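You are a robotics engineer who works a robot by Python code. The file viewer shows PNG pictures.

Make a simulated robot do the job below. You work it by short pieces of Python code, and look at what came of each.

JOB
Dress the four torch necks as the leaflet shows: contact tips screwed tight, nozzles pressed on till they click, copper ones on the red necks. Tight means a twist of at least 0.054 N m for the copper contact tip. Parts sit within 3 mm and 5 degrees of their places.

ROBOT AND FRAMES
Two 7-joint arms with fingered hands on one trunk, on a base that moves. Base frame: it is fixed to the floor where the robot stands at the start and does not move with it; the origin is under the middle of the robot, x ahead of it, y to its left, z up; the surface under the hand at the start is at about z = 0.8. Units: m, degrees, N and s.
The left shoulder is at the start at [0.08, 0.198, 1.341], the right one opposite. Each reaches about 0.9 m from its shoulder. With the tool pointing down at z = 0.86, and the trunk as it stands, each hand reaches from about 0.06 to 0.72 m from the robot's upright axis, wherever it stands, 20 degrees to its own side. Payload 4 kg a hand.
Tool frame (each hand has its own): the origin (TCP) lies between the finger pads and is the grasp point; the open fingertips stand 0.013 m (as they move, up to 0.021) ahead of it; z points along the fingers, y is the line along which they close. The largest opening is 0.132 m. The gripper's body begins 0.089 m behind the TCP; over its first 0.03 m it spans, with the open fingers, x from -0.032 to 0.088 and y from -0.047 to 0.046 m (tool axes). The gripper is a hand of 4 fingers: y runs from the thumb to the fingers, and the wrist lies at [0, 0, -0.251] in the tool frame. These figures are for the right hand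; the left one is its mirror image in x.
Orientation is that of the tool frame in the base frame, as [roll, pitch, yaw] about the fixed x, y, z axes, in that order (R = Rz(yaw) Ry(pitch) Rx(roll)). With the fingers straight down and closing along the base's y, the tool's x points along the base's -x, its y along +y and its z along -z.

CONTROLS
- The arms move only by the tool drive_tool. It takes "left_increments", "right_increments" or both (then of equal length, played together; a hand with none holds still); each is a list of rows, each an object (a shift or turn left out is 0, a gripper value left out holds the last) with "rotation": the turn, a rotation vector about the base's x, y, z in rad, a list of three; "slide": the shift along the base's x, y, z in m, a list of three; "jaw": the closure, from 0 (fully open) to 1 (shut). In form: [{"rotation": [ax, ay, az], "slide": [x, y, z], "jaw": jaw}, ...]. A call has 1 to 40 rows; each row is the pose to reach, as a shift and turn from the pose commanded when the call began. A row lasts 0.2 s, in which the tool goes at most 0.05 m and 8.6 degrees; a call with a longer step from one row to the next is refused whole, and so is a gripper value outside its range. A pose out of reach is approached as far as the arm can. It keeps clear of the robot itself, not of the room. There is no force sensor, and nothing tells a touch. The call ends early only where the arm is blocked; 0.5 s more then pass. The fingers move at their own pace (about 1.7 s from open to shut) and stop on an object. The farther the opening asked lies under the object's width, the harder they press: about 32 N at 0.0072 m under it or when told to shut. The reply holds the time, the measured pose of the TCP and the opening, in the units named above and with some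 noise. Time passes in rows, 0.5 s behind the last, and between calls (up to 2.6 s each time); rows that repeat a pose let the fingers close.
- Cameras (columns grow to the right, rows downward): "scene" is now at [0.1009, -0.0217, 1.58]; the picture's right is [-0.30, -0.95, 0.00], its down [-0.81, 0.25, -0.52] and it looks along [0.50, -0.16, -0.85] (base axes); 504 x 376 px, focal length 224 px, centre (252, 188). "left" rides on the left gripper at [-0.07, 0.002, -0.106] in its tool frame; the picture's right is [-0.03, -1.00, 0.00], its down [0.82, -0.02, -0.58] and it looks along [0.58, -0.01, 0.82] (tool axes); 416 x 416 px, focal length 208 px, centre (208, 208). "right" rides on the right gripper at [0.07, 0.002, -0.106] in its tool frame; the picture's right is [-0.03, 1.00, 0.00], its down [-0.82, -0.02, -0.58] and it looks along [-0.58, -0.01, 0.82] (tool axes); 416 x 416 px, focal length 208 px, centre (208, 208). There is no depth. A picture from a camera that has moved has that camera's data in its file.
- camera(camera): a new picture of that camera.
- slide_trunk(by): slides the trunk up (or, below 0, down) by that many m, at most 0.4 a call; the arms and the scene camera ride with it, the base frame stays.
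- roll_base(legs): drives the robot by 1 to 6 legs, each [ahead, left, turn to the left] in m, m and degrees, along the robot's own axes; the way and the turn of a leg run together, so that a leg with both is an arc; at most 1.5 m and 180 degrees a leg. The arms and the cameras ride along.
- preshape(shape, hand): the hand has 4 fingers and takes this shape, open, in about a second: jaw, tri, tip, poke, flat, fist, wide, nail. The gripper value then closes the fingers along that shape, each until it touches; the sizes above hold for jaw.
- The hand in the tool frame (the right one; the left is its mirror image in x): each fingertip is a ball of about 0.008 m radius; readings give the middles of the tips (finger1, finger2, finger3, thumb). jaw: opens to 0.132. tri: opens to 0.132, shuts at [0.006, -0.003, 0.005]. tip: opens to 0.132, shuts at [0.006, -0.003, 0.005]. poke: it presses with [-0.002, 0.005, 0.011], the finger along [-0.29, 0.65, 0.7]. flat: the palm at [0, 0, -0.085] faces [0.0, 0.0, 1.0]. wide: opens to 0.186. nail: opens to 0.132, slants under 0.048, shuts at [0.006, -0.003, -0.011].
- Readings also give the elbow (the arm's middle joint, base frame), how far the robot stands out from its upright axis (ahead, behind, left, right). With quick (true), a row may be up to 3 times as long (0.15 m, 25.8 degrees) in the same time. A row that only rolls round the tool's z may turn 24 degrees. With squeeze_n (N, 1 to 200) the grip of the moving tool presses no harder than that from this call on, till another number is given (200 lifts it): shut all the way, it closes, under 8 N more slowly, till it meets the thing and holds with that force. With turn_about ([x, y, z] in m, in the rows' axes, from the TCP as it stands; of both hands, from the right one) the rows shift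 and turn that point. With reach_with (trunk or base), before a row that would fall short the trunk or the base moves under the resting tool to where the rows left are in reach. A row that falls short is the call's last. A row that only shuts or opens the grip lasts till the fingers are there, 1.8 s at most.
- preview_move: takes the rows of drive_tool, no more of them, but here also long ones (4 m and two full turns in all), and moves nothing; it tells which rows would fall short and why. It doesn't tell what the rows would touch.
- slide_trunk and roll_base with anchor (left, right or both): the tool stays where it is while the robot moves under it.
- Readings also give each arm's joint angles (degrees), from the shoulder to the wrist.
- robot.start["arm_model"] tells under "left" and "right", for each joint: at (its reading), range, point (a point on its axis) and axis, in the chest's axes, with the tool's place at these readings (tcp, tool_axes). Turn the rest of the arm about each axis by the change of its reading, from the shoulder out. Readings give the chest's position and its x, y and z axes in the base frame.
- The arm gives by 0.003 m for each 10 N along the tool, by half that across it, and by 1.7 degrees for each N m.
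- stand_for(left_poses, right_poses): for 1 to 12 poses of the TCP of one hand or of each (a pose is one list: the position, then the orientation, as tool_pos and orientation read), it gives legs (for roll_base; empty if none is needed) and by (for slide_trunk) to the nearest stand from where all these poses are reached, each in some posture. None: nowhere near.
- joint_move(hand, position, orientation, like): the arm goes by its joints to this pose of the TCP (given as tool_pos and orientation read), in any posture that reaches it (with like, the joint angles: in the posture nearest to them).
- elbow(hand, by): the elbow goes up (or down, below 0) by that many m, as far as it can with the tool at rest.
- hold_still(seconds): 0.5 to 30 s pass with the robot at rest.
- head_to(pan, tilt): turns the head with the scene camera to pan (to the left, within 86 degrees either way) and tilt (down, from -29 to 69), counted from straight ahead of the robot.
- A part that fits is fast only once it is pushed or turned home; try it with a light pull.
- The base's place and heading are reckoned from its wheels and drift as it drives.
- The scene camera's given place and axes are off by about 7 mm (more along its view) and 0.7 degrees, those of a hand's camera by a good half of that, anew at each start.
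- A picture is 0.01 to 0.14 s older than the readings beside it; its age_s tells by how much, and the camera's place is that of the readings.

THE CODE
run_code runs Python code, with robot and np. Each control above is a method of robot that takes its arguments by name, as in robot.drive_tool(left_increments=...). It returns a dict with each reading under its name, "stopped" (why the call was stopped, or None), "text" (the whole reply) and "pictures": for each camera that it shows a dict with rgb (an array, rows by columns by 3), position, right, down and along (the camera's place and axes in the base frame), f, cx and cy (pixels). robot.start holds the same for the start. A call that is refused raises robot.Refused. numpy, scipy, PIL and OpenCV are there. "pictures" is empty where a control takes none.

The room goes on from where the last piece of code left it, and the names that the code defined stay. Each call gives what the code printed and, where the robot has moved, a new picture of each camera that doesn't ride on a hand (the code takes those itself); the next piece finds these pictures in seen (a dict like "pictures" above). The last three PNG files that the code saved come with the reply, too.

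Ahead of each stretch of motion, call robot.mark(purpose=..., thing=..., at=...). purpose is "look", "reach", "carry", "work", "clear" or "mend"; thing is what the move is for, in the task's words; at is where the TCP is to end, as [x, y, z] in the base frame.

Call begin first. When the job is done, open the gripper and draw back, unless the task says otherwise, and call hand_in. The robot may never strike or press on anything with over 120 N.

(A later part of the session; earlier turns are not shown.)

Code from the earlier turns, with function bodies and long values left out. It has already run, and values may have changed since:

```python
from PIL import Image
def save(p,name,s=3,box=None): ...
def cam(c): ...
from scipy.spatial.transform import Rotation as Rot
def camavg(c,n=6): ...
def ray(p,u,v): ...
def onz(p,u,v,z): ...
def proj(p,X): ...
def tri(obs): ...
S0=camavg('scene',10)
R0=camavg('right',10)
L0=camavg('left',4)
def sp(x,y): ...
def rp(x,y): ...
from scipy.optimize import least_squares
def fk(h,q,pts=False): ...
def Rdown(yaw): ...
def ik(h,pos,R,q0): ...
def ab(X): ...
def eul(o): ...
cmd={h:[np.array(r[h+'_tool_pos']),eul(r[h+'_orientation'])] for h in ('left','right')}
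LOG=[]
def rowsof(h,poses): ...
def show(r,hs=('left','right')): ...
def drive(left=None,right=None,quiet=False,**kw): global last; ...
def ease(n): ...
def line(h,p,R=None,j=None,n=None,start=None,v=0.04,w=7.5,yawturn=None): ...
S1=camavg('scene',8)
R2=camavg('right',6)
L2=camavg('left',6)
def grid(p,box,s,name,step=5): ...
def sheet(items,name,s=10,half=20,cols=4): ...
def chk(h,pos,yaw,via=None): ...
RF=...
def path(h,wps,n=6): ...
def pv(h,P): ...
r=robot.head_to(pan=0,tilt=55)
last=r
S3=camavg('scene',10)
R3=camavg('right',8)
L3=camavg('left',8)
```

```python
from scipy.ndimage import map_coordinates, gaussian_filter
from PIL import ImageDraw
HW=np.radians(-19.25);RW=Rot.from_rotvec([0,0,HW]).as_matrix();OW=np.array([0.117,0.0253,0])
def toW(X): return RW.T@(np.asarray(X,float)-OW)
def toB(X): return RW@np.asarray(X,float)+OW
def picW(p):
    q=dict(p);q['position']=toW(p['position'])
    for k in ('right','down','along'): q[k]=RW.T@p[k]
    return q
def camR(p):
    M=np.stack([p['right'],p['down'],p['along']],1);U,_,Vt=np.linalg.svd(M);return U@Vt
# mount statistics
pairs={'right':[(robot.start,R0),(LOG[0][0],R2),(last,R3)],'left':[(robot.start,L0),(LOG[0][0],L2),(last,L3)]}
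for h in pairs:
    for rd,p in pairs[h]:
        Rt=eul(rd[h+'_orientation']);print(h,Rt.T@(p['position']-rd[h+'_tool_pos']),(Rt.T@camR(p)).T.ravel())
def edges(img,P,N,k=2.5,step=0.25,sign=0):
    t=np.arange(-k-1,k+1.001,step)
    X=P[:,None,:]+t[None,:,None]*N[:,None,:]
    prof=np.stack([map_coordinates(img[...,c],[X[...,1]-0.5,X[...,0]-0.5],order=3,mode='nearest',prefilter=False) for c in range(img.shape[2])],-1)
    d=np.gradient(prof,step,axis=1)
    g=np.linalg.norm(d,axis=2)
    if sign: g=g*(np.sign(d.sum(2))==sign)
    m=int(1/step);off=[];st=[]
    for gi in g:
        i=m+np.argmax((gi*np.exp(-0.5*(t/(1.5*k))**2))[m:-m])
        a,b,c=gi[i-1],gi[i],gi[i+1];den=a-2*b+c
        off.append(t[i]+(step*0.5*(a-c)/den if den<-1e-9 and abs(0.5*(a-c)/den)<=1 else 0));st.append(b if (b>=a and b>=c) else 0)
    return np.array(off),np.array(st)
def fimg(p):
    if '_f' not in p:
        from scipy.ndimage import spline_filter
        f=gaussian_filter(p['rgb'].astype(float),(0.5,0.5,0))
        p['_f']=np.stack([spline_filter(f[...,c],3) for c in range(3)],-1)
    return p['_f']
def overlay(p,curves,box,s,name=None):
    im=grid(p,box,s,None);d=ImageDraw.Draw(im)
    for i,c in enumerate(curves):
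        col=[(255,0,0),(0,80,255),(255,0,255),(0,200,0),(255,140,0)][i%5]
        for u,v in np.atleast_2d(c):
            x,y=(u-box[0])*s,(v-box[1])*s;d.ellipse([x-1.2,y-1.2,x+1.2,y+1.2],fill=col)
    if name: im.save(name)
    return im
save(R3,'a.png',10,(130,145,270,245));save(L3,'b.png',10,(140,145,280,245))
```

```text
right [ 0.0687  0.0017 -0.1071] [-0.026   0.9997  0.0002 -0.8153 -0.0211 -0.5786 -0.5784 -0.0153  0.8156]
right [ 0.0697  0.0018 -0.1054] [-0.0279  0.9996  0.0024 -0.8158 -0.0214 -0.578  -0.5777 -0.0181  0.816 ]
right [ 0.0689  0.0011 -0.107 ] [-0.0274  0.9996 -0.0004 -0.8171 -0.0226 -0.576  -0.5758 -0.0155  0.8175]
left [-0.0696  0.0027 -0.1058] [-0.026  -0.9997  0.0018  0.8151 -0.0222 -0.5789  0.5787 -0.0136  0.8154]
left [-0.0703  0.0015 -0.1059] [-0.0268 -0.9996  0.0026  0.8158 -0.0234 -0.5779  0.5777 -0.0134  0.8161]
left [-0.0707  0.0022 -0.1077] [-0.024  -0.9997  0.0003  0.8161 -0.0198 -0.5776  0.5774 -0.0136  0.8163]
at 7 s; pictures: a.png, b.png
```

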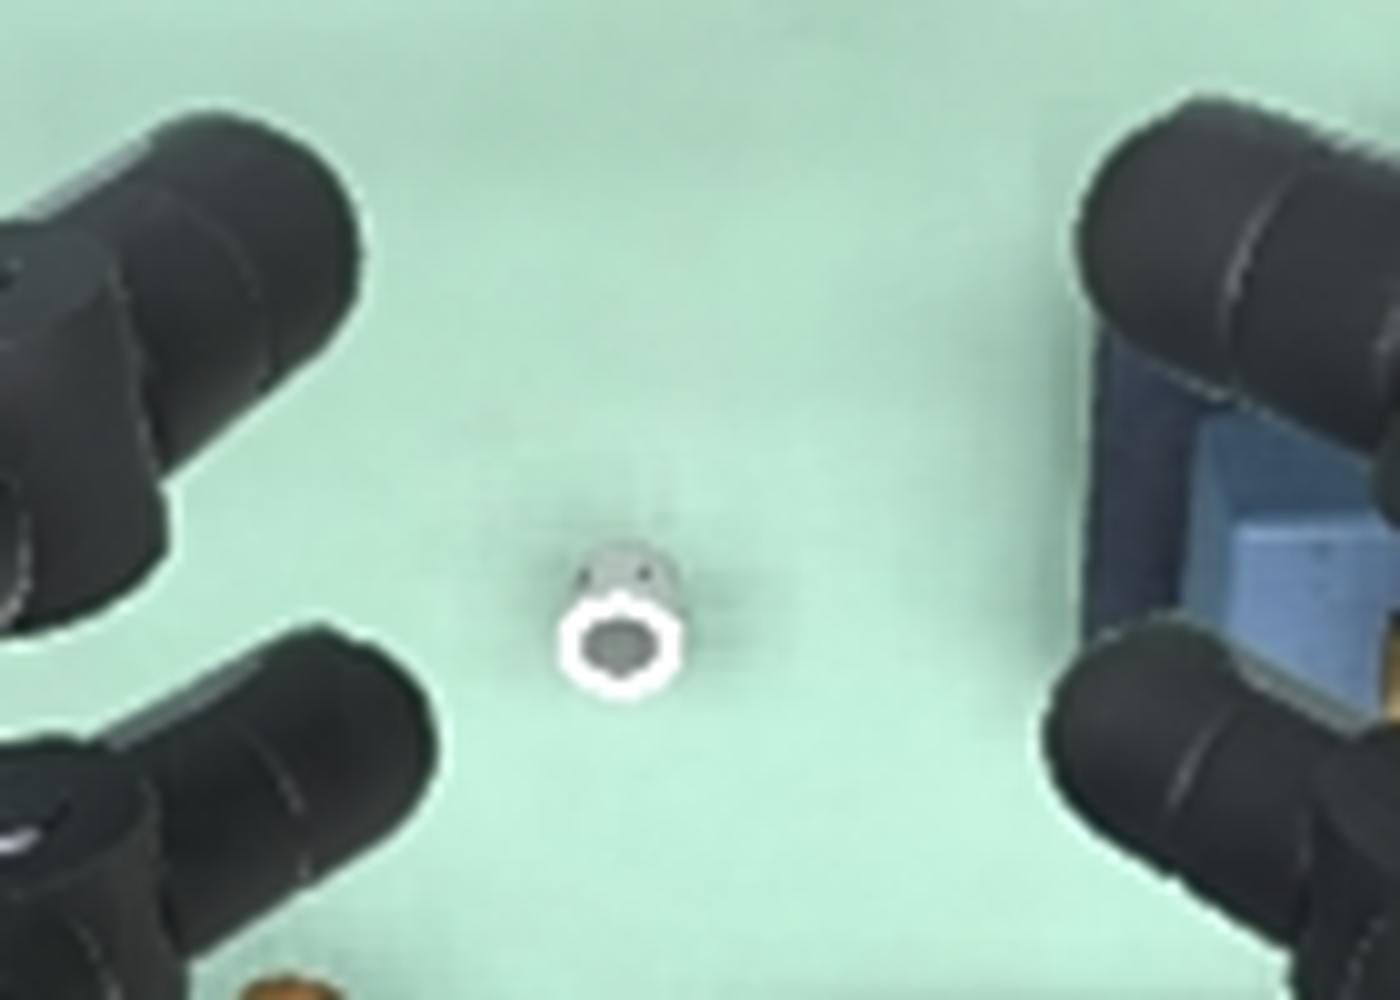

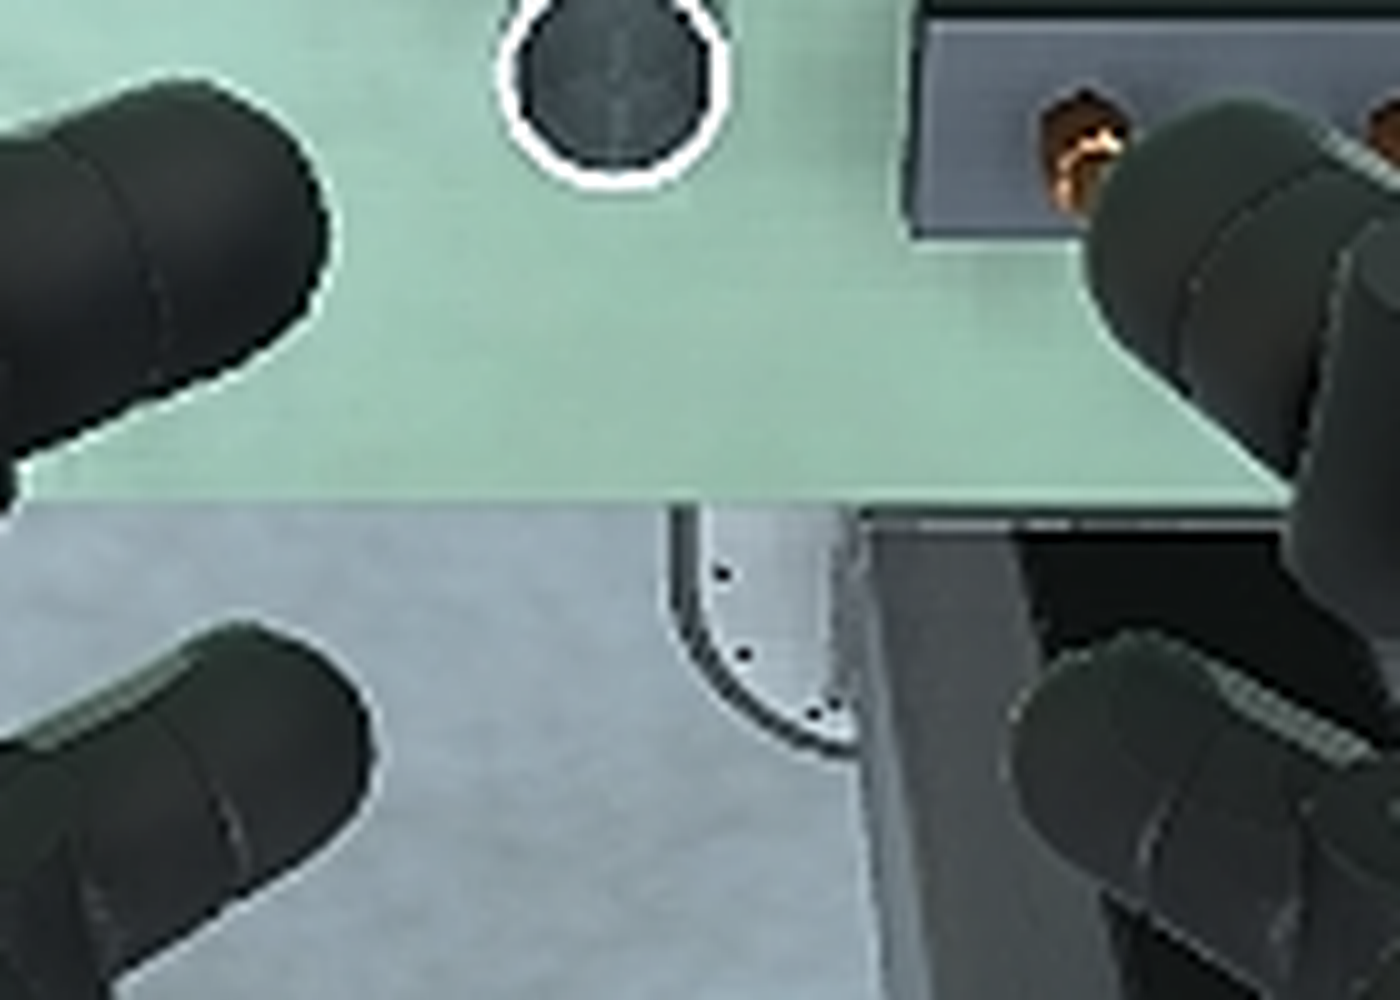

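```python
def orth(M):
    U,_,Vt=np.linalg.svd(M);return U@Vt
MN={'right':(np.array([0.07,0.002,-0.1064]),orth(np.array([[-0.026,0.9996,0.0006],[-0.816,-0.0215,-0.578],[-0.5775,-0.0155,0.816]]).T))}
Mx=np.diag([-1,1,1.])
MN['left']=(Mx@MN['right'][0],Mx@MN['right'][1]@np.diag([-1,1,1.]))
print(MN['left'])
def toolpose(p,h):
    Rc=camR(p);Rt=Rc@MN[h][1].T
    return p['position']-Rt@MN[h][0],Rt
MC={'right':np.zeros(6),'left':np.zeros(6)}
def mount(h,m=None):
    m=MC[h] if m is None else m
    return MN[h][0]+m[:3],Rot.from_rotvec(m[3:]).as_matrix()@MN[h][1]
def mk(pos,R,base):
    q=dict(base);q['position']=pos;q['right'],q['down'],q['along']=R[:,0],R[:,1],R[:,2];return q
def toolcam(p,h,m=None):
    return mk(*mount(h,m),p)
def sph(c,X,r,angs):
    d=X-c['position'];L=np.linalg.norm(d);d=d/L
    e1=c['right']-d*(c['right']@d);e1/=np.linalg.norm(e1);e2=np.cross(d,e1)
    rr=r*np.sqrt(1-(r/L)**2);X0=X-d*r*r/L
    return proj(c,X0+rr*(np.cos(angs)[:,None]*e1+np.sin(angs)[:,None]*e2))
def normals(P):
    T=np.gradient(P,axis=0);T/=np.linalg.norm(T,axis=1)[:,None];return np.stack([T[:,1],-T[:,0]],1)
FING={'right':[(R0,0.074),(R3,0.0290)],'left':[(L0,0.074),(L3,0.0290)]}
def fcurves(h,p,y,m,r):
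    c=toolcam(p,h,m);out=[]
    for sx in (1,-1):
        for sy in (1,-1):
            X=np.array([0.018*sx,y*sy,0.005])
            left=proj(c,X)[0]<208
            mid=(-25 if y<0.05 else -50)
            a=np.radians(np.linspace(mid-75,mid+75,24))
            if not left: a=(np.pi-a)[::-1]
            out.append(sph(c,X,r,a))
    return out
FO={}
for h in ('right','left'):
    x=np.r_[np.zeros(6),0.008]
    for it,k in enumerate((6,4,2,1.5)):
        obs=[]
        for p,y in FING[h]:
            for P in fcurves(h,p,y,x[:6],x[6]):
                N=normals(P);o,s=edges(fimg(p),P,N,k,sign=1);obs.append((P+N*o[:,None],N,s>12))
        def f(x):
            cs=[P for p,y in FING[h] for P in fcurves(h,p,y,x[:6],x[6])]
            return np.r_[np.concatenate([((P-Q)*N).sum(1)*w for P,(Q,N,w) in zip(cs,obs)]),x[:3]/0.004,x[3:6]/0.007*3]
        s=least_squares(f,x,loss='soft_l1',f_scale=0.4,x_scale=0.001);x=s.x
    print(h,x[:3]*1000,np.degrees(x[3:6]),x[6],np.std(s.fun))
    MC[h]=x[:6];FO[h]=obs
    ims=[overlay(p,fcurves(h,p,y,x[:6],x[6]),(50,140,390,245),4) for p,y in FING[h]]
    o=Image.new('RGB',(ims[0].width,ims[0].height*2));o.paste(ims[0],(0,0));o.paste(ims[1],(0,ims[0].height));o.save(h+'.png')
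```

```text
(array([-0.07  ,  0.002 , -0.1064]), array([[-0.0263,  0.8159,  0.5776],
       [-0.9997, -0.0212, -0.0155],
       [-0.0004, -0.5779,  0.8161]]))
right [-0.2336  3.0353 -1.4844] [ 0.2631  0.4029 -0.4948] 0.008046712629830803 0.5459029082766742
left [3.6778 1.0862 4.8189] [ 0.2947 -0.3696  0.4167] 0.008034041165481974 0.4805234846603298
at 7 s; pictures: right.png, left.png
```

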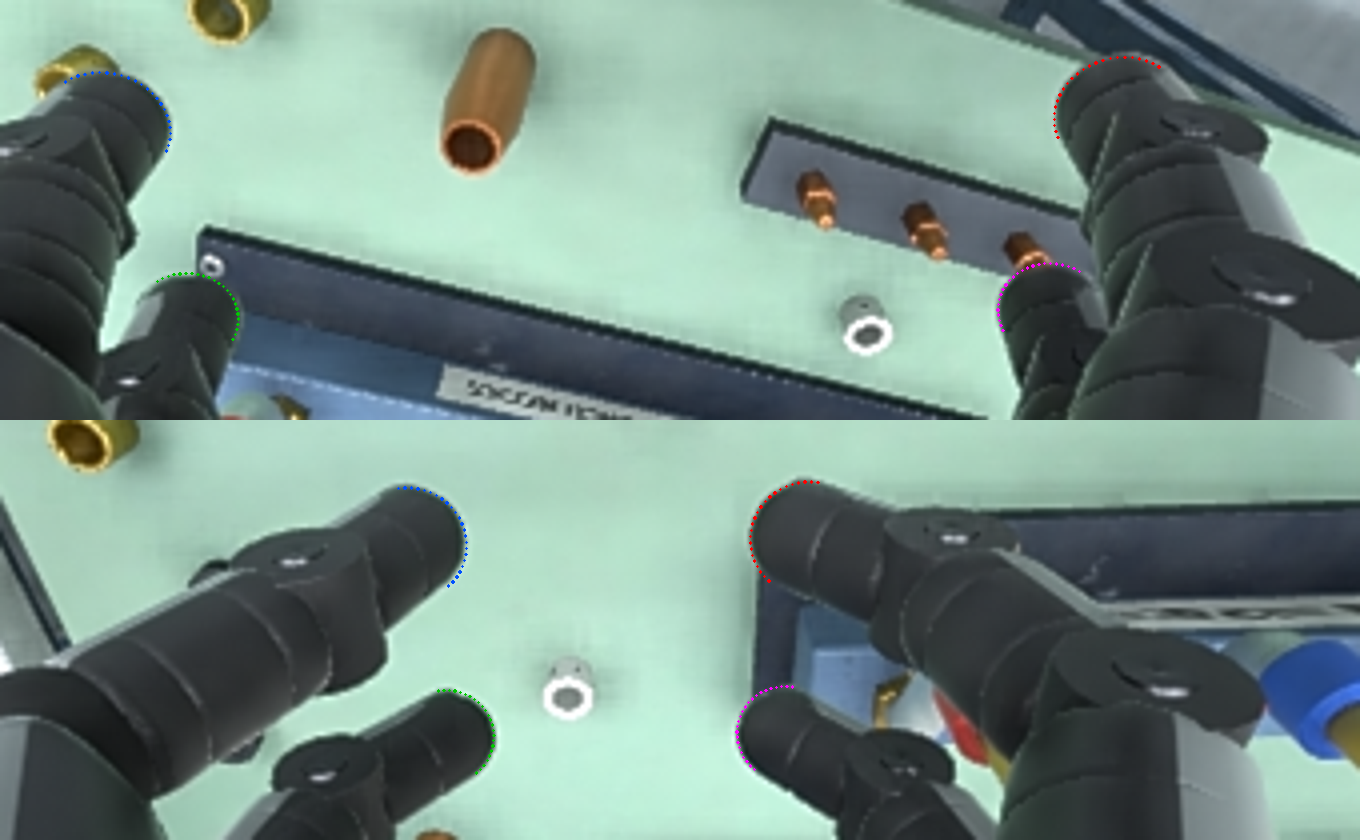

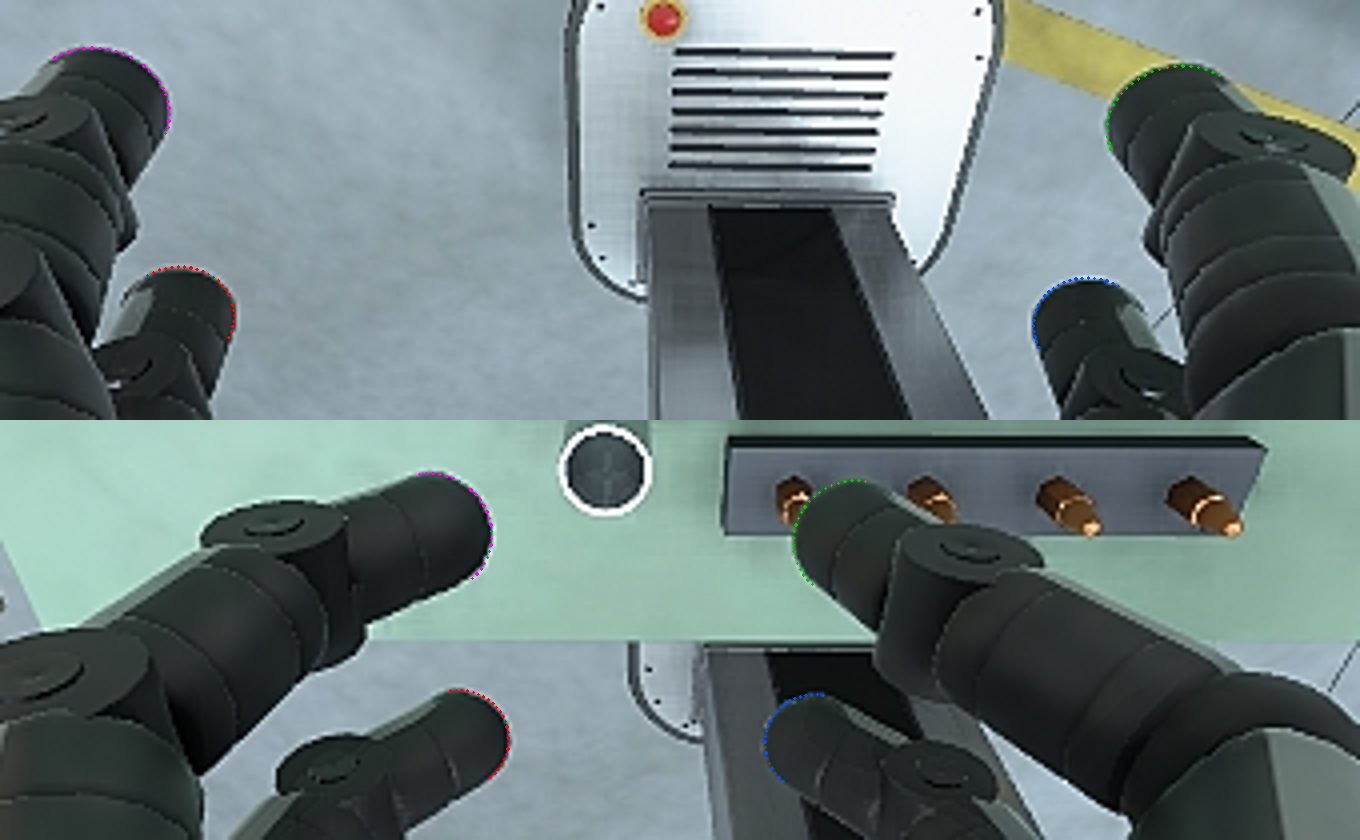

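```python
from scipy.spatial import ConvexHull
VIEWS=[]
def addview(p,h,pre=False,name=''):
    q=picW(p);q['h']=h;q['pre']=pre;q['name']=name
    q['tp'],q['tR']=toolpose(q,h);q['dp']=np.zeros(6)
    VIEWS.append(q);return q
PRE=np.zeros(3)
def wcam(v,m=None,pre=None,dp=None):
    dp=v['dp'] if dp is None else dp
    tp,tR=v['tp']+dp[:3],Rot.from_rotvec(dp[3:]).as_matrix()@v['tR']
    if v['pre']:
        pre=PRE if pre is None else pre
        Rz=Rot.from_rotvec([0,0,pre[2]]).as_matrix();tp=Rz@tp+[pre[0],pre[1],0];tR=Rz@tR
    mp,mR=mount(v['h'],m)
    return {'position':tp+tR@mp,'right':tR@mR[:,0],'down':tR@mR[:,1],'along':tR@mR[:,2],'f':v['f'],'cx':v['cx'],'cy':v['cy']}
vR0=addview(R0,'right',True,'R0');vR2=addview(R2,'right',True,'R2');vR3=addview(R3,'right',False,'R3');vL3=addview(L3,'left',False,'L3')
def T(*o): 
    X,res=tri([(wcam(v),x/2.5,y/2.5) for v,x,y in o]);return X.round(4),np.abs(res).max()
print('b2',T((vR0,265,358),(vR2,467,311)),T((vR0,265,358),(vR2,467,311),(vR3,641,217)))
print('b3',T((vR2,356,363),(vR3,532,322)))
print('cn2',T((vR0,420,441),(vR2,661,388),(vR3,921,206)))
print('w3',T((vR0,667,557),(vL3,806,280)))
print('screwL',T((vR0,731,628),(vL3,650,144)))
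print('screwR',T((vR0,257,516),(vR2,421,486)))
print('tip4',T((vR0,641,488),(vR2,855,451),(vL3,896,417)))
print('tip3',T((vR0,712,507),(vR2,924,473),(vL3,807,418)))
print('n3',T((vR0,414,779),(vR2,666,751)))
sW1=picW(S1);sW3=picW(S3);sW0=picW(S0)
for n,(v,x,y,z) in dict(k4=(vR2,55,400,.797),k3=(vR2,42,488,.797),k1=(vR2,1014,715,.797),k2=(vR2,958,703,.797),b1=(vR3,176,362,.81),b4=(vR0,1027,540,.81),w4=(vR3,480,522,.81),cn=(vR3,378,692,.865),sn1=(vL3,20,185,.865),sn2=(vL3,503,381,.865),n4=(vR2,462,712,.966),n1=(vR2,1003,816,.966),n2=(vR0,596,808,.966),w2=(vR0,693,773,.81)).items():
    print(n,onz(wcam(v),x/2.5,y/2.5,z))
for n,(x,y) in dict(w1=(225,416),w2=(344,421),k1=(158,526),k2=(234,522),b4=(160,772),k3=(1109,549),b1=(1152,688)).items(): print('scene',n,onz(sW1,*sp(x,y),0.803))
c=toolcam(R3,'right')
for n,(x,y) in dict(kn=(855,513),knout=(914,528),d=(720,420)).items():
    d=ray(c,x/2.5,y/2.5);print(n,c['position']+d*(0.028-c['position'][0])/d[0])
```

```text
b2 (array([ 0.3494, -0.179 ,  0.8125]), np.float64(0.6)) (array([ 0.3483, -0.1782,  0.8154]), np.float64(0.8))
b3 (array([ 0.3941, -0.229 ,  0.8137]), np.float64(0.7))
cn2 (array([ 0.3411, -0.0857,  0.8688]), np.float64(2.0))
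w3 (array([0.4048, 0.0922, 0.8152]), np.float64(0.7))
screwL (array([0.4563, 0.1755, 0.8103]), np.float64(1.2))
screwR (array([ 0.4614, -0.1796,  0.8104]), np.float64(0.4))
tip4 (array([0.3461, 0.0386, 0.8416]), np.float64(0.8))
tip3 (array([0.345 , 0.0836, 0.8416]), np.float64(0.6))
n3 (array([ 0.4592, -0.047 ,  0.9664]), np.float64(0.8))
k4 [ 0.4795 -0.4015  0.797 ]
k3 [ 0.5508 -0.4204  0.797 ]
k1 [0.5398 0.3977 0.797 ]
k2 [0.5419 0.3345 0.797 ]
b1 [ 0.4138 -0.4249  0.81  ]
b4 [0.3157 0.3222 0.81  ]
w4 [ 0.5239 -0.2638  0.81  ]
cn [ 0.6293 -0.3379  0.865 ]
sn1 [0.4406 0.4096 0.865 ]
sn2 [0.3712 0.2369 0.865 ]
n4 [ 0.4596 -0.138   0.966 ]
n1 [0.4562 0.135  0.966 ]
n2 [0.4592 0.0442 0.966 ]
w2 [0.6507 0.2519 0.81  ]
scene w1 [0.6485 0.3624 0.803 ]
scene w2 [0.6462 0.2545 0.803 ]
scene k1 [0.5271 0.3904 0.803 ]
scene k2 [0.5333 0.3274 0.803 ]
scene b4 [0.3077 0.3297 0.803 ]
scene k3 [ 0.5298 -0.4064  0.803 ]
scene b1 [ 0.4012 -0.4166  0.803 ]
kn [ 0.028   0.0509 -0.0472]
knout [ 0.028   0.0569 -0.0509]
d [ 0.028   0.0419 -0.0155]
at 7 s; pictures: none, as the robot has not moved
```

```python
cmd={'right':[vR3['tp'].copy(),Rdown(180)],'left':[vL3['tp'].copy(),Rdown(180)]}
print(cmd['right'][0],toW(last['right_tool_pos']),cmd['left'][0],toW(last['left_tool_pos']))
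print(Rot.from_matrix(vR3['tR']).as_euler('xyz',degrees=True),Rot.from_matrix(vL3['tR']).as_euler('xyz',degrees=True))
def rowsof(h,poses):
    p0,R0_=cmd[h];out=[]
    for p,R,j in poses:
        d={'slide':[float(x) for x in RW@(np.array(p)-p0)],'rotation':[float(x) for x in RW@Rot.from_matrix(R@R0_.T).as_rotvec()]}
        if j is not None: d['jaw']=float(j)
        out.append(d)
    return out
def show(r,hs=('left','right')):
    print('t',r['t'],'stopped',r['stopped'],'chest',toW(r['chest position']))
    for h in hs:
        p=toW(r[h+'_tool_pos']);R=RW.T@eul(r[h+'_orientation'])
        print(h,p,'w',r[h+'_grip_width'],'err mm',((p-cmd[h][0])*1000).round(1),'deg',np.degrees(Rot.from_matrix(R@cmd[h][1].T).as_rotvec()).round(2),'q',r[h+'_joint angles'])
        print('   tips',r[h+'_fingertips'])
def yawof(R): return np.degrees(np.arctan2(R[1,0],R[0,0]))%360
def curve(h,wps,R=None,j=None,n=None,v=0.042,rad=0.06,turn=None,rs=(0,1),start=None,js=0):
    """rounded polyline through wps"""
    p0,R0_=start if start else cmd[h]
    W=[np.array(p0,float)]+[np.array(w,float) for w in wps]
    pts=[W[0]]
    for i in range(1,len(W)-1):
        a,b,c=W[i-1],W[i],W[i+1];la,lc=np.linalg.norm(b-a),np.linalg.norm(c-b)
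        rr=rad[i-1] if isinstance(rad,(list,tuple)) else rad
        s=b+(a-b)/la*min(rr,la*(0.5 if i>1 else 0.95));e=b+(c-b)/lc*min(rr,lc*(0.5 if i<len(W)-2 else 0.95))
        for t in np.linspace(0,1,12): pts.append((1-t)**2*s+2*t*(1-t)*b+t*t*e)
    pts.append(W[-1]);pts=np.array(pts)
    L=np.r_[0,np.cumsum(np.linalg.norm(np.diff(pts,axis=0),axis=1))]
    if R is None: R=R0_
    rv=Rot.from_matrix(R@R0_.T).as_rotvec() if turn is None else np.array([0,0,np.radians(turn)])
    if n is None: n=int(max(2,np.ceil(1.5*L[-1]/v),np.ceil(1.5*np.degrees(np.linalg.norm(rv))/8.3/(rs[1]-rs[0]))))
    t=np.arange(1,n+1)/n;S=0.15*t+0.85*(1-np.cos(np.pi*t))/2
    out=[]
    for ti,s in zip(t,S):
        p=np.array([np.interp(s*L[-1],L,pts[:,k]) for k in range(3)]) if L[-1]>0 else pts[0]
        u=np.clip((ti-rs[0])/(rs[1]-rs[0]),0,1);u=0.15*u+0.85*(1-np.cos(np.pi*u))/2
        out.append((p,Rot.from_rotvec(rv*u).as_matrix()@R0_,j if ti>=js else None))
    return out
def ok(left=None,right=None):
    P={h:list(v) for h,v in (('left',left),('right',right)) if v};n=max(len(v) for v in P.values())
    for h in P:
        while len(P[h])<n: P[h].append((P[h][-1][0],P[h][-1][1],None))
    t=robot.preview_move(**{h+'_increments':rowsof(h,v) for h,v in P.items()})['text']
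    good='fall short' not in t
    if not good: print(t)
    return good
def go(left=None,right=None,**kw):
    if not ok(left,right): raise RuntimeError('preview failed')
    return drive(left,right,**kw)
def look(h,n=6,name=''):
    v=addview(camavg(h,n),h,False,name);v['cmd']=(cmd[h][0].copy(),cmd[h][1].copy());v['w']=last[h+'_grip_width'];v['tips']=np.array(last[h+'_fingertips'])
    v['rd']=(toW(last[h+'_tool_pos']),RW.T@eul(last[h+'_orientation']))
    print('view',len(VIEWS)-1,h,name,'pose-cmd mm',((v['tp']-cmd[h][0])*1000).round(2),'deg',np.degrees(Rot.from_matrix(v['tR']@cmd[h][1].T).as_rotvec()).round(2))
    return v
Rp=curve('right',[(0.49,-0.27,0.93),(0.495,-0.40,0.875)],n=17)
Lp=curve('left',[(0.50,0.25,0.96),(0.537,0.314,0.875)],R=Rdown(270),n=17)
robot.mark(purpose="reach",thing="black insulating rings",at=toB([0.495,-0.40,0.875]).tolist())
go(Lp,Rp)
vR4=look('right',name='k4 hover');vL4=look('left',name='k2 hover')
save(vR4,'r.png',2.5);save(vL4,'l.png',2.5)
```

```text
[ 0.3945 -0.2372  0.9868] [ 0.3936 -0.2363  0.9864] [0.386  0.2291 0.9857] [0.3853 0.2286 0.9844]
[179.9517  -0.1289 179.9861] [179.9597  -0.0808 179.9212]
t 11.7 stopped None chest [ 0.0057 -0.0029  1.3345]
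left [0.5365 0.3129 0.8743] w 0.0422 err mm [-0.5 -1.1 -0.7] deg [ 0.    0.1  -0.15] q [14.7, 5.3, 42.2, 57.9, 130.7, 133.5, -64.2]
   tips [[-0.0184, 0.0285, 0.0045], [0.0186, 0.029, 0.0047], [0.0184, -0.029, 0.0049], [-0.0177, -0.029, 0.0047]]
right [ 0.4953 -0.4007  0.8741] w 0.0419 err mm [ 0.3 -0.7 -0.9] deg [ 0.   -0.    0.05] q [26.0, -2.6, 57.1, 47.7, 134.4, 127.8, 18.4]
   tips [[0.018, 0.0295, 0.0054], [-0.0175, 0.0284, 0.0053], [-0.018, -0.0293, 0.005], [0.0185, -0.0288, 0.0046]]
EXTRA ["left joints allow a turn about the tool's z of: [120.0, -240.0]", "right joints allow a turn about the tool's z of: [160.0, -200.0]"]
view 4 right k4 hover pose-cmd mm [-1.11 -0.69  0.59] deg [ 0.1   0.   -0.03]
view 5 left k2 hover pose-cmd mm [-1.68 -1.84 -1.  ] deg [-0.09  0.09 -0.17]
at 12 s; pictures: scene, r.png, l.png
```

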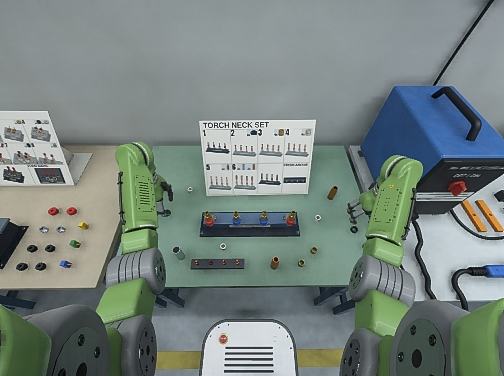

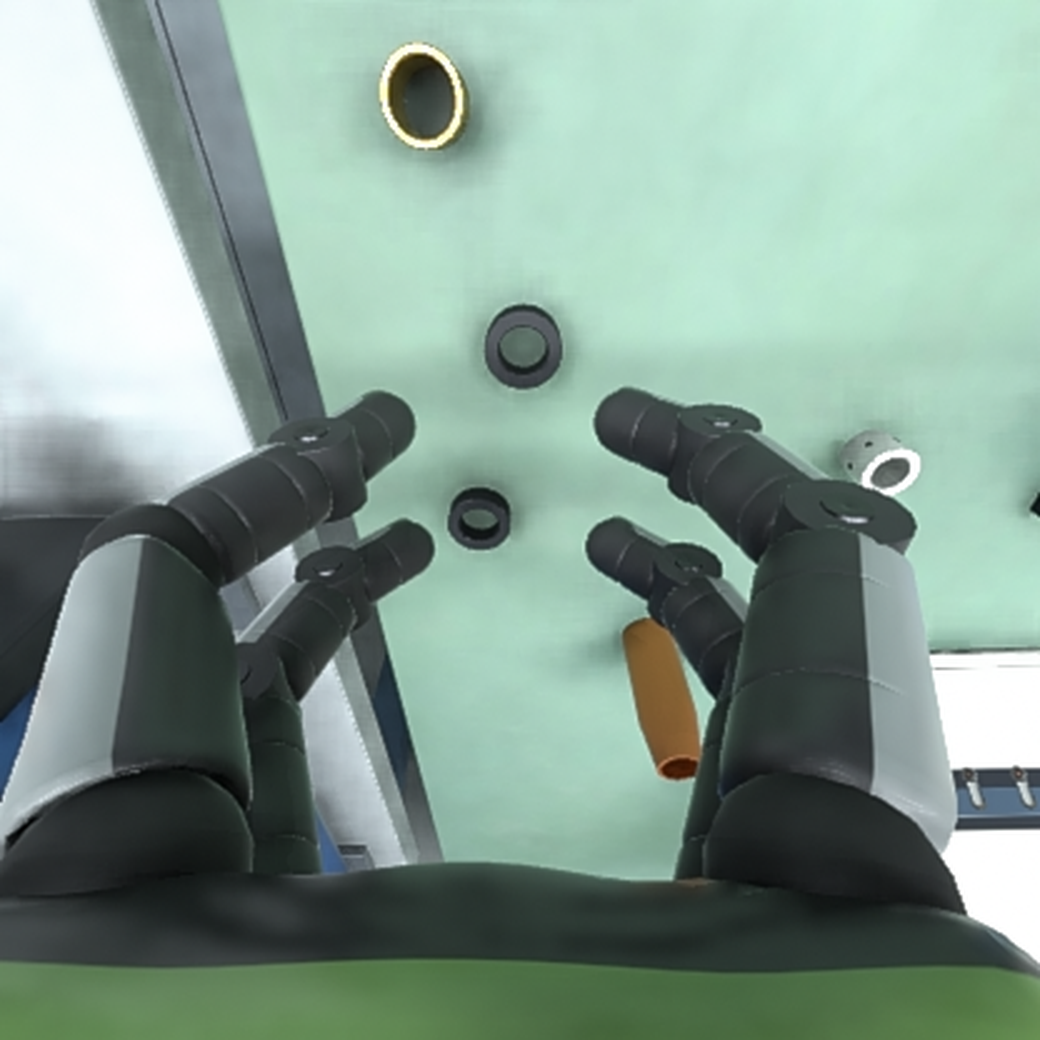

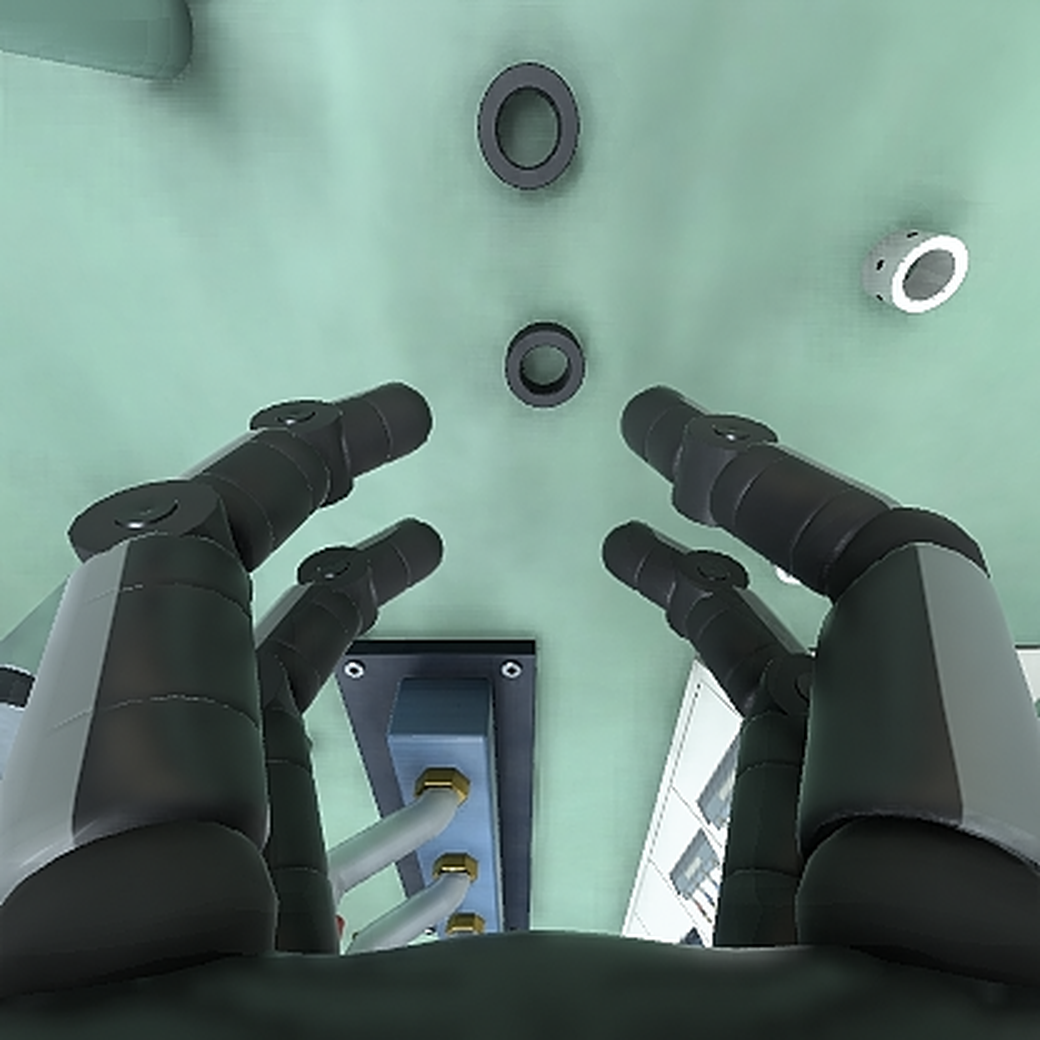

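```python
ANG=np.linspace(0,2*np.pi,72,endpoint=False);CS=np.stack([np.cos(ANG),np.sin(ANG),0*ANG],1)
def circ(X,prof,Rm=None):
    P=np.concatenate([CS*r+[0,0,z] for r,z in prof])
    if Rm is not None: P=P@Rm.T
    return P+X
def hullpts(P,ds=1.2):
    H=P[ConvexHull(P).vertices];H=np.vstack([H,H[:1]])
    d=np.diff(H,axis=0);l=np.linalg.norm(d,axis=1);L=np.r_[0,np.cumsum(l)]
    s=np.linspace(0,L[-1],max(12,int(L[-1]/ds)),endpoint=False);i=np.clip(np.searchsorted(L,s,'right')-1,0,len(l)-1)
    T=d[i]/l[i,None]
    return H[i]+T*(s-L[i])[:,None],np.stack([T[:,1],-T[:,0]],1)
def pix(v,P):
    im=v['rgb'];return im[np.clip(P[:,1].astype(int),0,im.shape[0]-1),np.clip(P[:,0].astype(int),0,im.shape[1]-1)].astype(float)
def green(c): return (c[:,1]>c[:,0]+8)&(c[:,1]>c[:,2]+3)&(c[:,1]>80)
def inimg(P,m=3): return (P>m).all(1)&(P<416-m).all(1)
G=dict(z0=0.795,kR=0.0115,kr=0.007,kH=0.008,bR=0.0095,bH=0.02,wR=0.008,wH=0.02,cR=0.012,cH1=0.045,cRt=0.0095,cH=0.072)
def profile(t,G):
    if t=='k': return [(G['kR'],0),(G['kR'],G['kH'])]
    if t=='b': return [(G['bR'],0),(G['bR'],G['bH'])]
    if t=='w': return [(G['wR'],0),(G['wR'],G['wH'])]
    if t=='c': return [(G['cR'],0),(G['cR'],G['cH1']),(G['cRt'],G['cH'])]
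POS=dict(k4=(0.479,-0.401),k3=(0.55,-0.42),k1=(0.54,0.397),k2=(0.542,0.334),b1=(0.413,-0.424),b2=(0.349,-0.179),b3=(0.394,-0.229),b4=(0.316,0.322),w4=(0.524,-0.264),w3=(0.405,0.092),w1=(0.653,0.366),w2=(0.65,0.252),cn=(0.629,-0.338),cn2=(0.341,-0.086))
POS={k:np.array(v) for k,v in POS.items()}
for n,(v,x,y,z) in dict(k4=(vR4,524,348,.80),k3=(vR4,479,519,.80),b1=(vR4,423,96,.813),w4=(vR4,890,470,.815),cn=(vR4,680,768,.868),k1=(vL4,528,125,.803),k2=(vL4,545,368,.803),w1=(vL4,929,273,.815)).items():
    print(n,onz(wcam(v),x/2.5,y/2.5,z))
print(T((vR4,524,350),(vR2,51,402)),T((vR4,479,521),(vR2,39,489)),T((vR4,423,96),(vR3,176,362)),T((vR4,890,470),(vR3,480,522)),T((vR4,680,768),(vR3,378,692)))
sheet([(vR4,209,139),(vR4,191,207),(vR4,169,38),(vR4,352,185),(vL4,211,50),(vL4,218,146),(vL4,367,108),(vL3,201,145)],'a.png',s=6,half=28)
```

```text
k4 [ 0.4789 -0.396   0.8   ]
k3 [ 0.5513 -0.4163  0.8   ]
b1 [ 0.411  -0.4209  0.813 ]
w4 [ 0.5213 -0.2617  0.815 ]
cn [ 0.6279 -0.3352  0.868 ]
k1 [0.5353 0.3852 0.803 ]
k2 [0.5426 0.3202 0.803 ]
w1 [0.6495 0.3532 0.815 ]
(array([ 0.4766, -0.3965,  0.8063]), np.float64(1.3)) (array([ 0.547 , -0.4161,  0.8049]), np.float64(1.5)) (array([ 0.4114, -0.4201,  0.8172]), np.float64(0.3)) (array([ 0.52  , -0.263 ,  0.8164]), np.float64(0.5)) (array([ 0.6241, -0.3361,  0.8696]), np.float64(0.6))
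at 12 s; pictures: a.png
```

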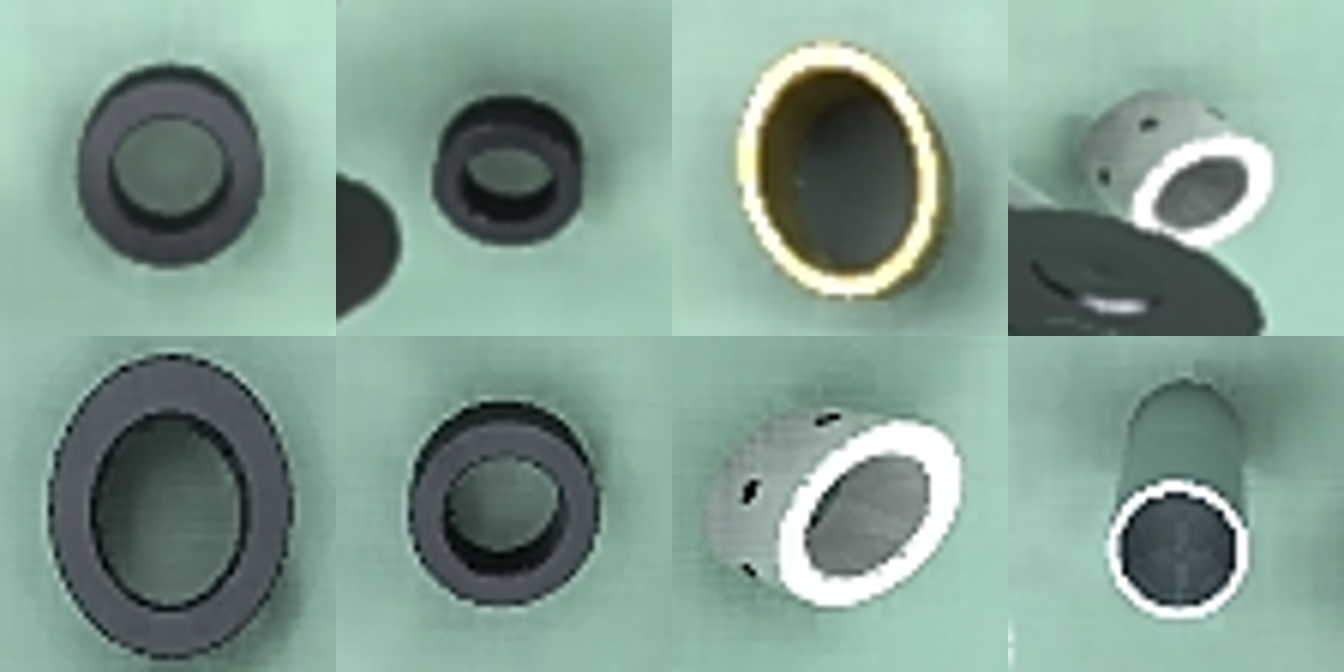

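```python
def fuse(v):
    if 'rd' in v and not v.get('fused'):
        v['tp0'],v['tR0']=v['tp'],v['tR']
        v['tp']=(v['tp']+v['rd'][0])/2
        v['tR']=Rot.from_rotvec(0.5*Rot.from_matrix(v['rd'][1]@v['tR'].T).as_rotvec()).as_matrix()@v['tR'];v['fused']=True
def rdW(r,h): return (toW(r[h+'_tool_pos']),RW.T@eul(r[h+'_orientation']))
vR0['rd']=rdW(robot.start,'right');vR2['rd']=rdW(LOG[0][0],'right')
vR3['rd']=(toW([0.4107,-0.3276,0.9864]),RW.T@eul([180,0,160.8]));vL3['rd']=(toW([0.5561,0.1141,0.9844]),RW.T@eul([-180,-0.1,160.8]))
for v in VIEWS: fuse(v)
G.update(z0=0.798,kH=0.007,bH=0.018,wH=0.018,cH=0.071)
POS.update({k:np.array(v) for k,v in dict(k4=(0.4775,-0.396),k3=(0.548,-0.416),b1=(0.411,-0.4205),w4=(0.52,-0.2625),cn=(0.625,-0.336),k1=(0.5353,0.3852),k2=(0.5426,0.321),w1=(0.6495,0.3532),b2=(0.3483,-0.178)).items()})
OBS=[(vR0,'b2'),(vR0,'w3'),(vR0,'cn2'),(vR2,'b2'),(vR2,'b3'),(vR2,'k4'),(vR2,'k3'),(vR3,'b1'),(vR3,'b2'),(vR3,'b3'),(vR3,'cn2'),(vR3,'w4'),(vR3,'cn'),(vL3,'w3'),(vR4,'k4'),(vR4,'k3'),(vR4,'b1'),(vR4,'w4'),(vR4,'cn'),(vL4,'k1'),(vL4,'k2'),(vL4,'w1')]
def objpts(n,G,POS):
    return circ(np.r_[POS[n],G['z0']],profile(n[0],G))
def measure(v,P3,k,maskf=None,c=None,thr=6):
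    c=c or wcam(v);P,N=hullpts(proj(c,P3))
    o,s=edges(fimg(v),P,N,k);Q=P+N*o[:,None]
    w=(s>thr)&inimg(Q)
    w&=green(pix(v,Q+N*2.2)) if maskf is None else maskf(v,Q,N)
    return Q[w],N[w]
def sres(c,P3,Q,N): return (proj(c,P3)@N.T).max(0)-(Q*N).sum(1)
def BA(gkeys,ks=(4,2.5,1.5),freeM=True):
    global PRE
    names=sorted({n for v,n in OBS});vs=[v for v in VIEWS if any(v is o[0] for o in OBS)]
    for k in ks:
        E=[measure(v,objpts(n,G,POS),k) for v,n in OBS]
        x0=np.r_[[G[g] for g in gkeys],np.concatenate([POS[n] for n in names]),MC['right'],MC['left'],PRE,np.concatenate([v['dp'] for v in vs])]
        def un(x):
            g=dict(G);g.update(zip(gkeys,x));i=len(gkeys)
            pos={n:x[i+2*j:i+2*j+2] for j,n in enumerate(names)};i+=2*len(names)
            return g,pos,{'right':x[i:i+6],'left':x[i+6:i+12]},x[i+12:i+15],x[i+15:].reshape(-1,6)
        def f(x):
            g,pos,mc,pre,dp=un(x)
            cs={id(v):wcam(v,mc[v['h']],pre,d) for v,d in zip(vs,dp)}
            out=[sres(cs[id(v)],objpts(n,g,pos),Q,N)/0.25*min(1,np.sqrt(12/max(len(Q),1))) for (v,n),(Q,N) in zip(OBS,E) if len(Q)]
            for h in mc:
                cv=[P for p,y in FING[h] for P in fcurves(h,p,y,mc[h],0.00804)]
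                out+= [((P-Q)*N).sum(1)*w/0.5*0.4 for P,(Q,N,w) in zip(cv,FO[h])]
                out+= [mc[h][:3]/0.004,mc[h][3:]/0.007]
            out+=[(dp[:,:3]/0.0004).ravel(),(dp[:,3:]/0.001).ravel(),pre/[0.005,0.005,0.01]]
            return np.concatenate(out)
        s=least_squares(f,x0,loss='soft_l1',x_scale=0.001,max_nfev=15)
        g,pos,mc,pre,dp=un(s.x);G.update(g);POS.update(pos);MC.update(mc);PRE=pre
        for v,d in zip(vs,dp): v['dp']=d
    C=np.linalg.inv(s.jac.T@s.jac);sd=np.sqrt(np.diag(C))
    print({g:(round(G[g]*1000,2),round(sd[i]*1000,2)) for i,g in enumerate(gkeys)})
    for h in MC: print(h,(MC[h][:3]*1000).round(2),np.degrees(MC[h][3:]).round(2))
    print('pre',PRE);print({n:POS[n].round(4).tolist() for n in names})
    print([(v['name'],n,len(Q),round(float(np.std(sres(wcam(v),objpts(n,G,POS),Q,N))),2)) for (v,n),(Q,N) in zip(OBS,E) if len(Q)])
    print([(v['name'],(v['dp'][:3]*1000).round(1).tolist()) for v in vs])
def contact(items,name,s=6,half=28,cols=6):
    w=2*half*s;rows=(len(items)+cols-1)//cols;o=Image.new('RGB',(w*min(cols,len(items)),w*rows))
    for i,(v,curves) in enumerate(items):
        c=np.concatenate(curves);c=((c.min(0)+c.max(0))/2).astype(int)
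        o.paste(overlay(v,curves,(c[0]-half,c[1]-half,c[0]+half,c[1]+half),s),((i%cols)*w,(i//cols)*w))
    o.save(name)
import time;t0=time.time()
BA(['z0','kR','kH','bR','bH','wR','wH','cR','cRt','cH','cH1'])
print(time.time()-t0)
contact([(v,[hullpts(proj(wcam(v),objpts(n,G,POS)),2)[0]]) for v,n in OBS],'a.png',s=4,half=32)
```

```text
{'z0': (np.float64(799.88), np.float64(0.52)), 'kR': (np.float64(12.99), np.float64(0.07)), 'kH': (np.float64(8.54), np.float64(0.27)), 'bR': (np.float64(8.68), np.float64(0.09)), 'bH': (np.float64(20.11), np.float64(0.48)), 'wR': (np.float64(8.31), np.float64(0.09)), 'wH': (np.float64(15.14), np.float64(0.5)), 'cR': (np.float64(12.37), np.float64(0.07)), 'cRt': (np.float64(8.23), np.float64(0.42)), 'cH': (np.float64(70.07), np.float64(0.52)), 'cH1': (np.float64(49.45), np.float64(0.75))}
right [ 0.19  3.87 -1.17] [ 0.53  0.17 -0.32]
left [2.72 1.13 5.52] [0.32 0.17 0.43]
pre [0.0016 0.0002 0.0002]
{'b1': [0.4118, -0.4203], 'b2': [0.3487, -0.178], 'b3': [0.3935, -0.2285], 'cn': [0.6249, -0.3367], 'cn2': [0.3429, -0.0859], 'k1': [0.536, 0.3838], 'k2': [0.543, 0.3212], 'k3': [0.5493, -0.4159], 'k4': [0.4784, -0.3965], 'w1': [0.6481, 0.3521], 'w3': [0.4052, 0.0918], 'w4': [0.5209, -0.2641]}
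[('R0', 'b2', 40, 0.47), ('R0', 'w3', 21, 0.54), ('R0', 'cn2', 71, 0.2), ('R2', 'b2', 30, 0.61), ('R2', 'b3', 34, 0.48), ('R2', 'k4', 48, 0.11), ('R2', 'k3', 47, 0.12), ('R3', 'b1', 35, 0.53), ('R3', 'b2', 32, 0.52), ('R3', 'b3', 28, 0.44), ('R3', 'cn2', 86, 0.28), ('R3', 'w4', 20, 0.63), ('R3', 'cn', 74, 0.22), ('L3', 'w3', 25, 0.6), ('k4 hover', 'k4', 84, 0.12), ('k4 hover', 'k3', 65, 0.12), ('k4 hover', 'b1', 35, 0.35), ('k4 hover', 'w4', 33, 0.58), ('k4 hover', 'cn', 95, 0.15), ('k2 hover', 'k1', 118, 0.17), ('k2 hover', 'k2', 85, 0.14), ('k2 hover', 'w1', 40, 0.65)]
[('R0', [-0.3, -0.3, 0.0]), ('R2', [0.3, 0.3, -0.2]), ('R3', [0.1, 0.0, 0.8]), ('L3', [-0.1, -0.0, 0.1]), ('k4 hover', [0.0, 0.0, -0.0]), ('k2 hover', [-0.0, 0.0, -0.5])]
22.892313241958618
at 12 s; pictures: a.png
```

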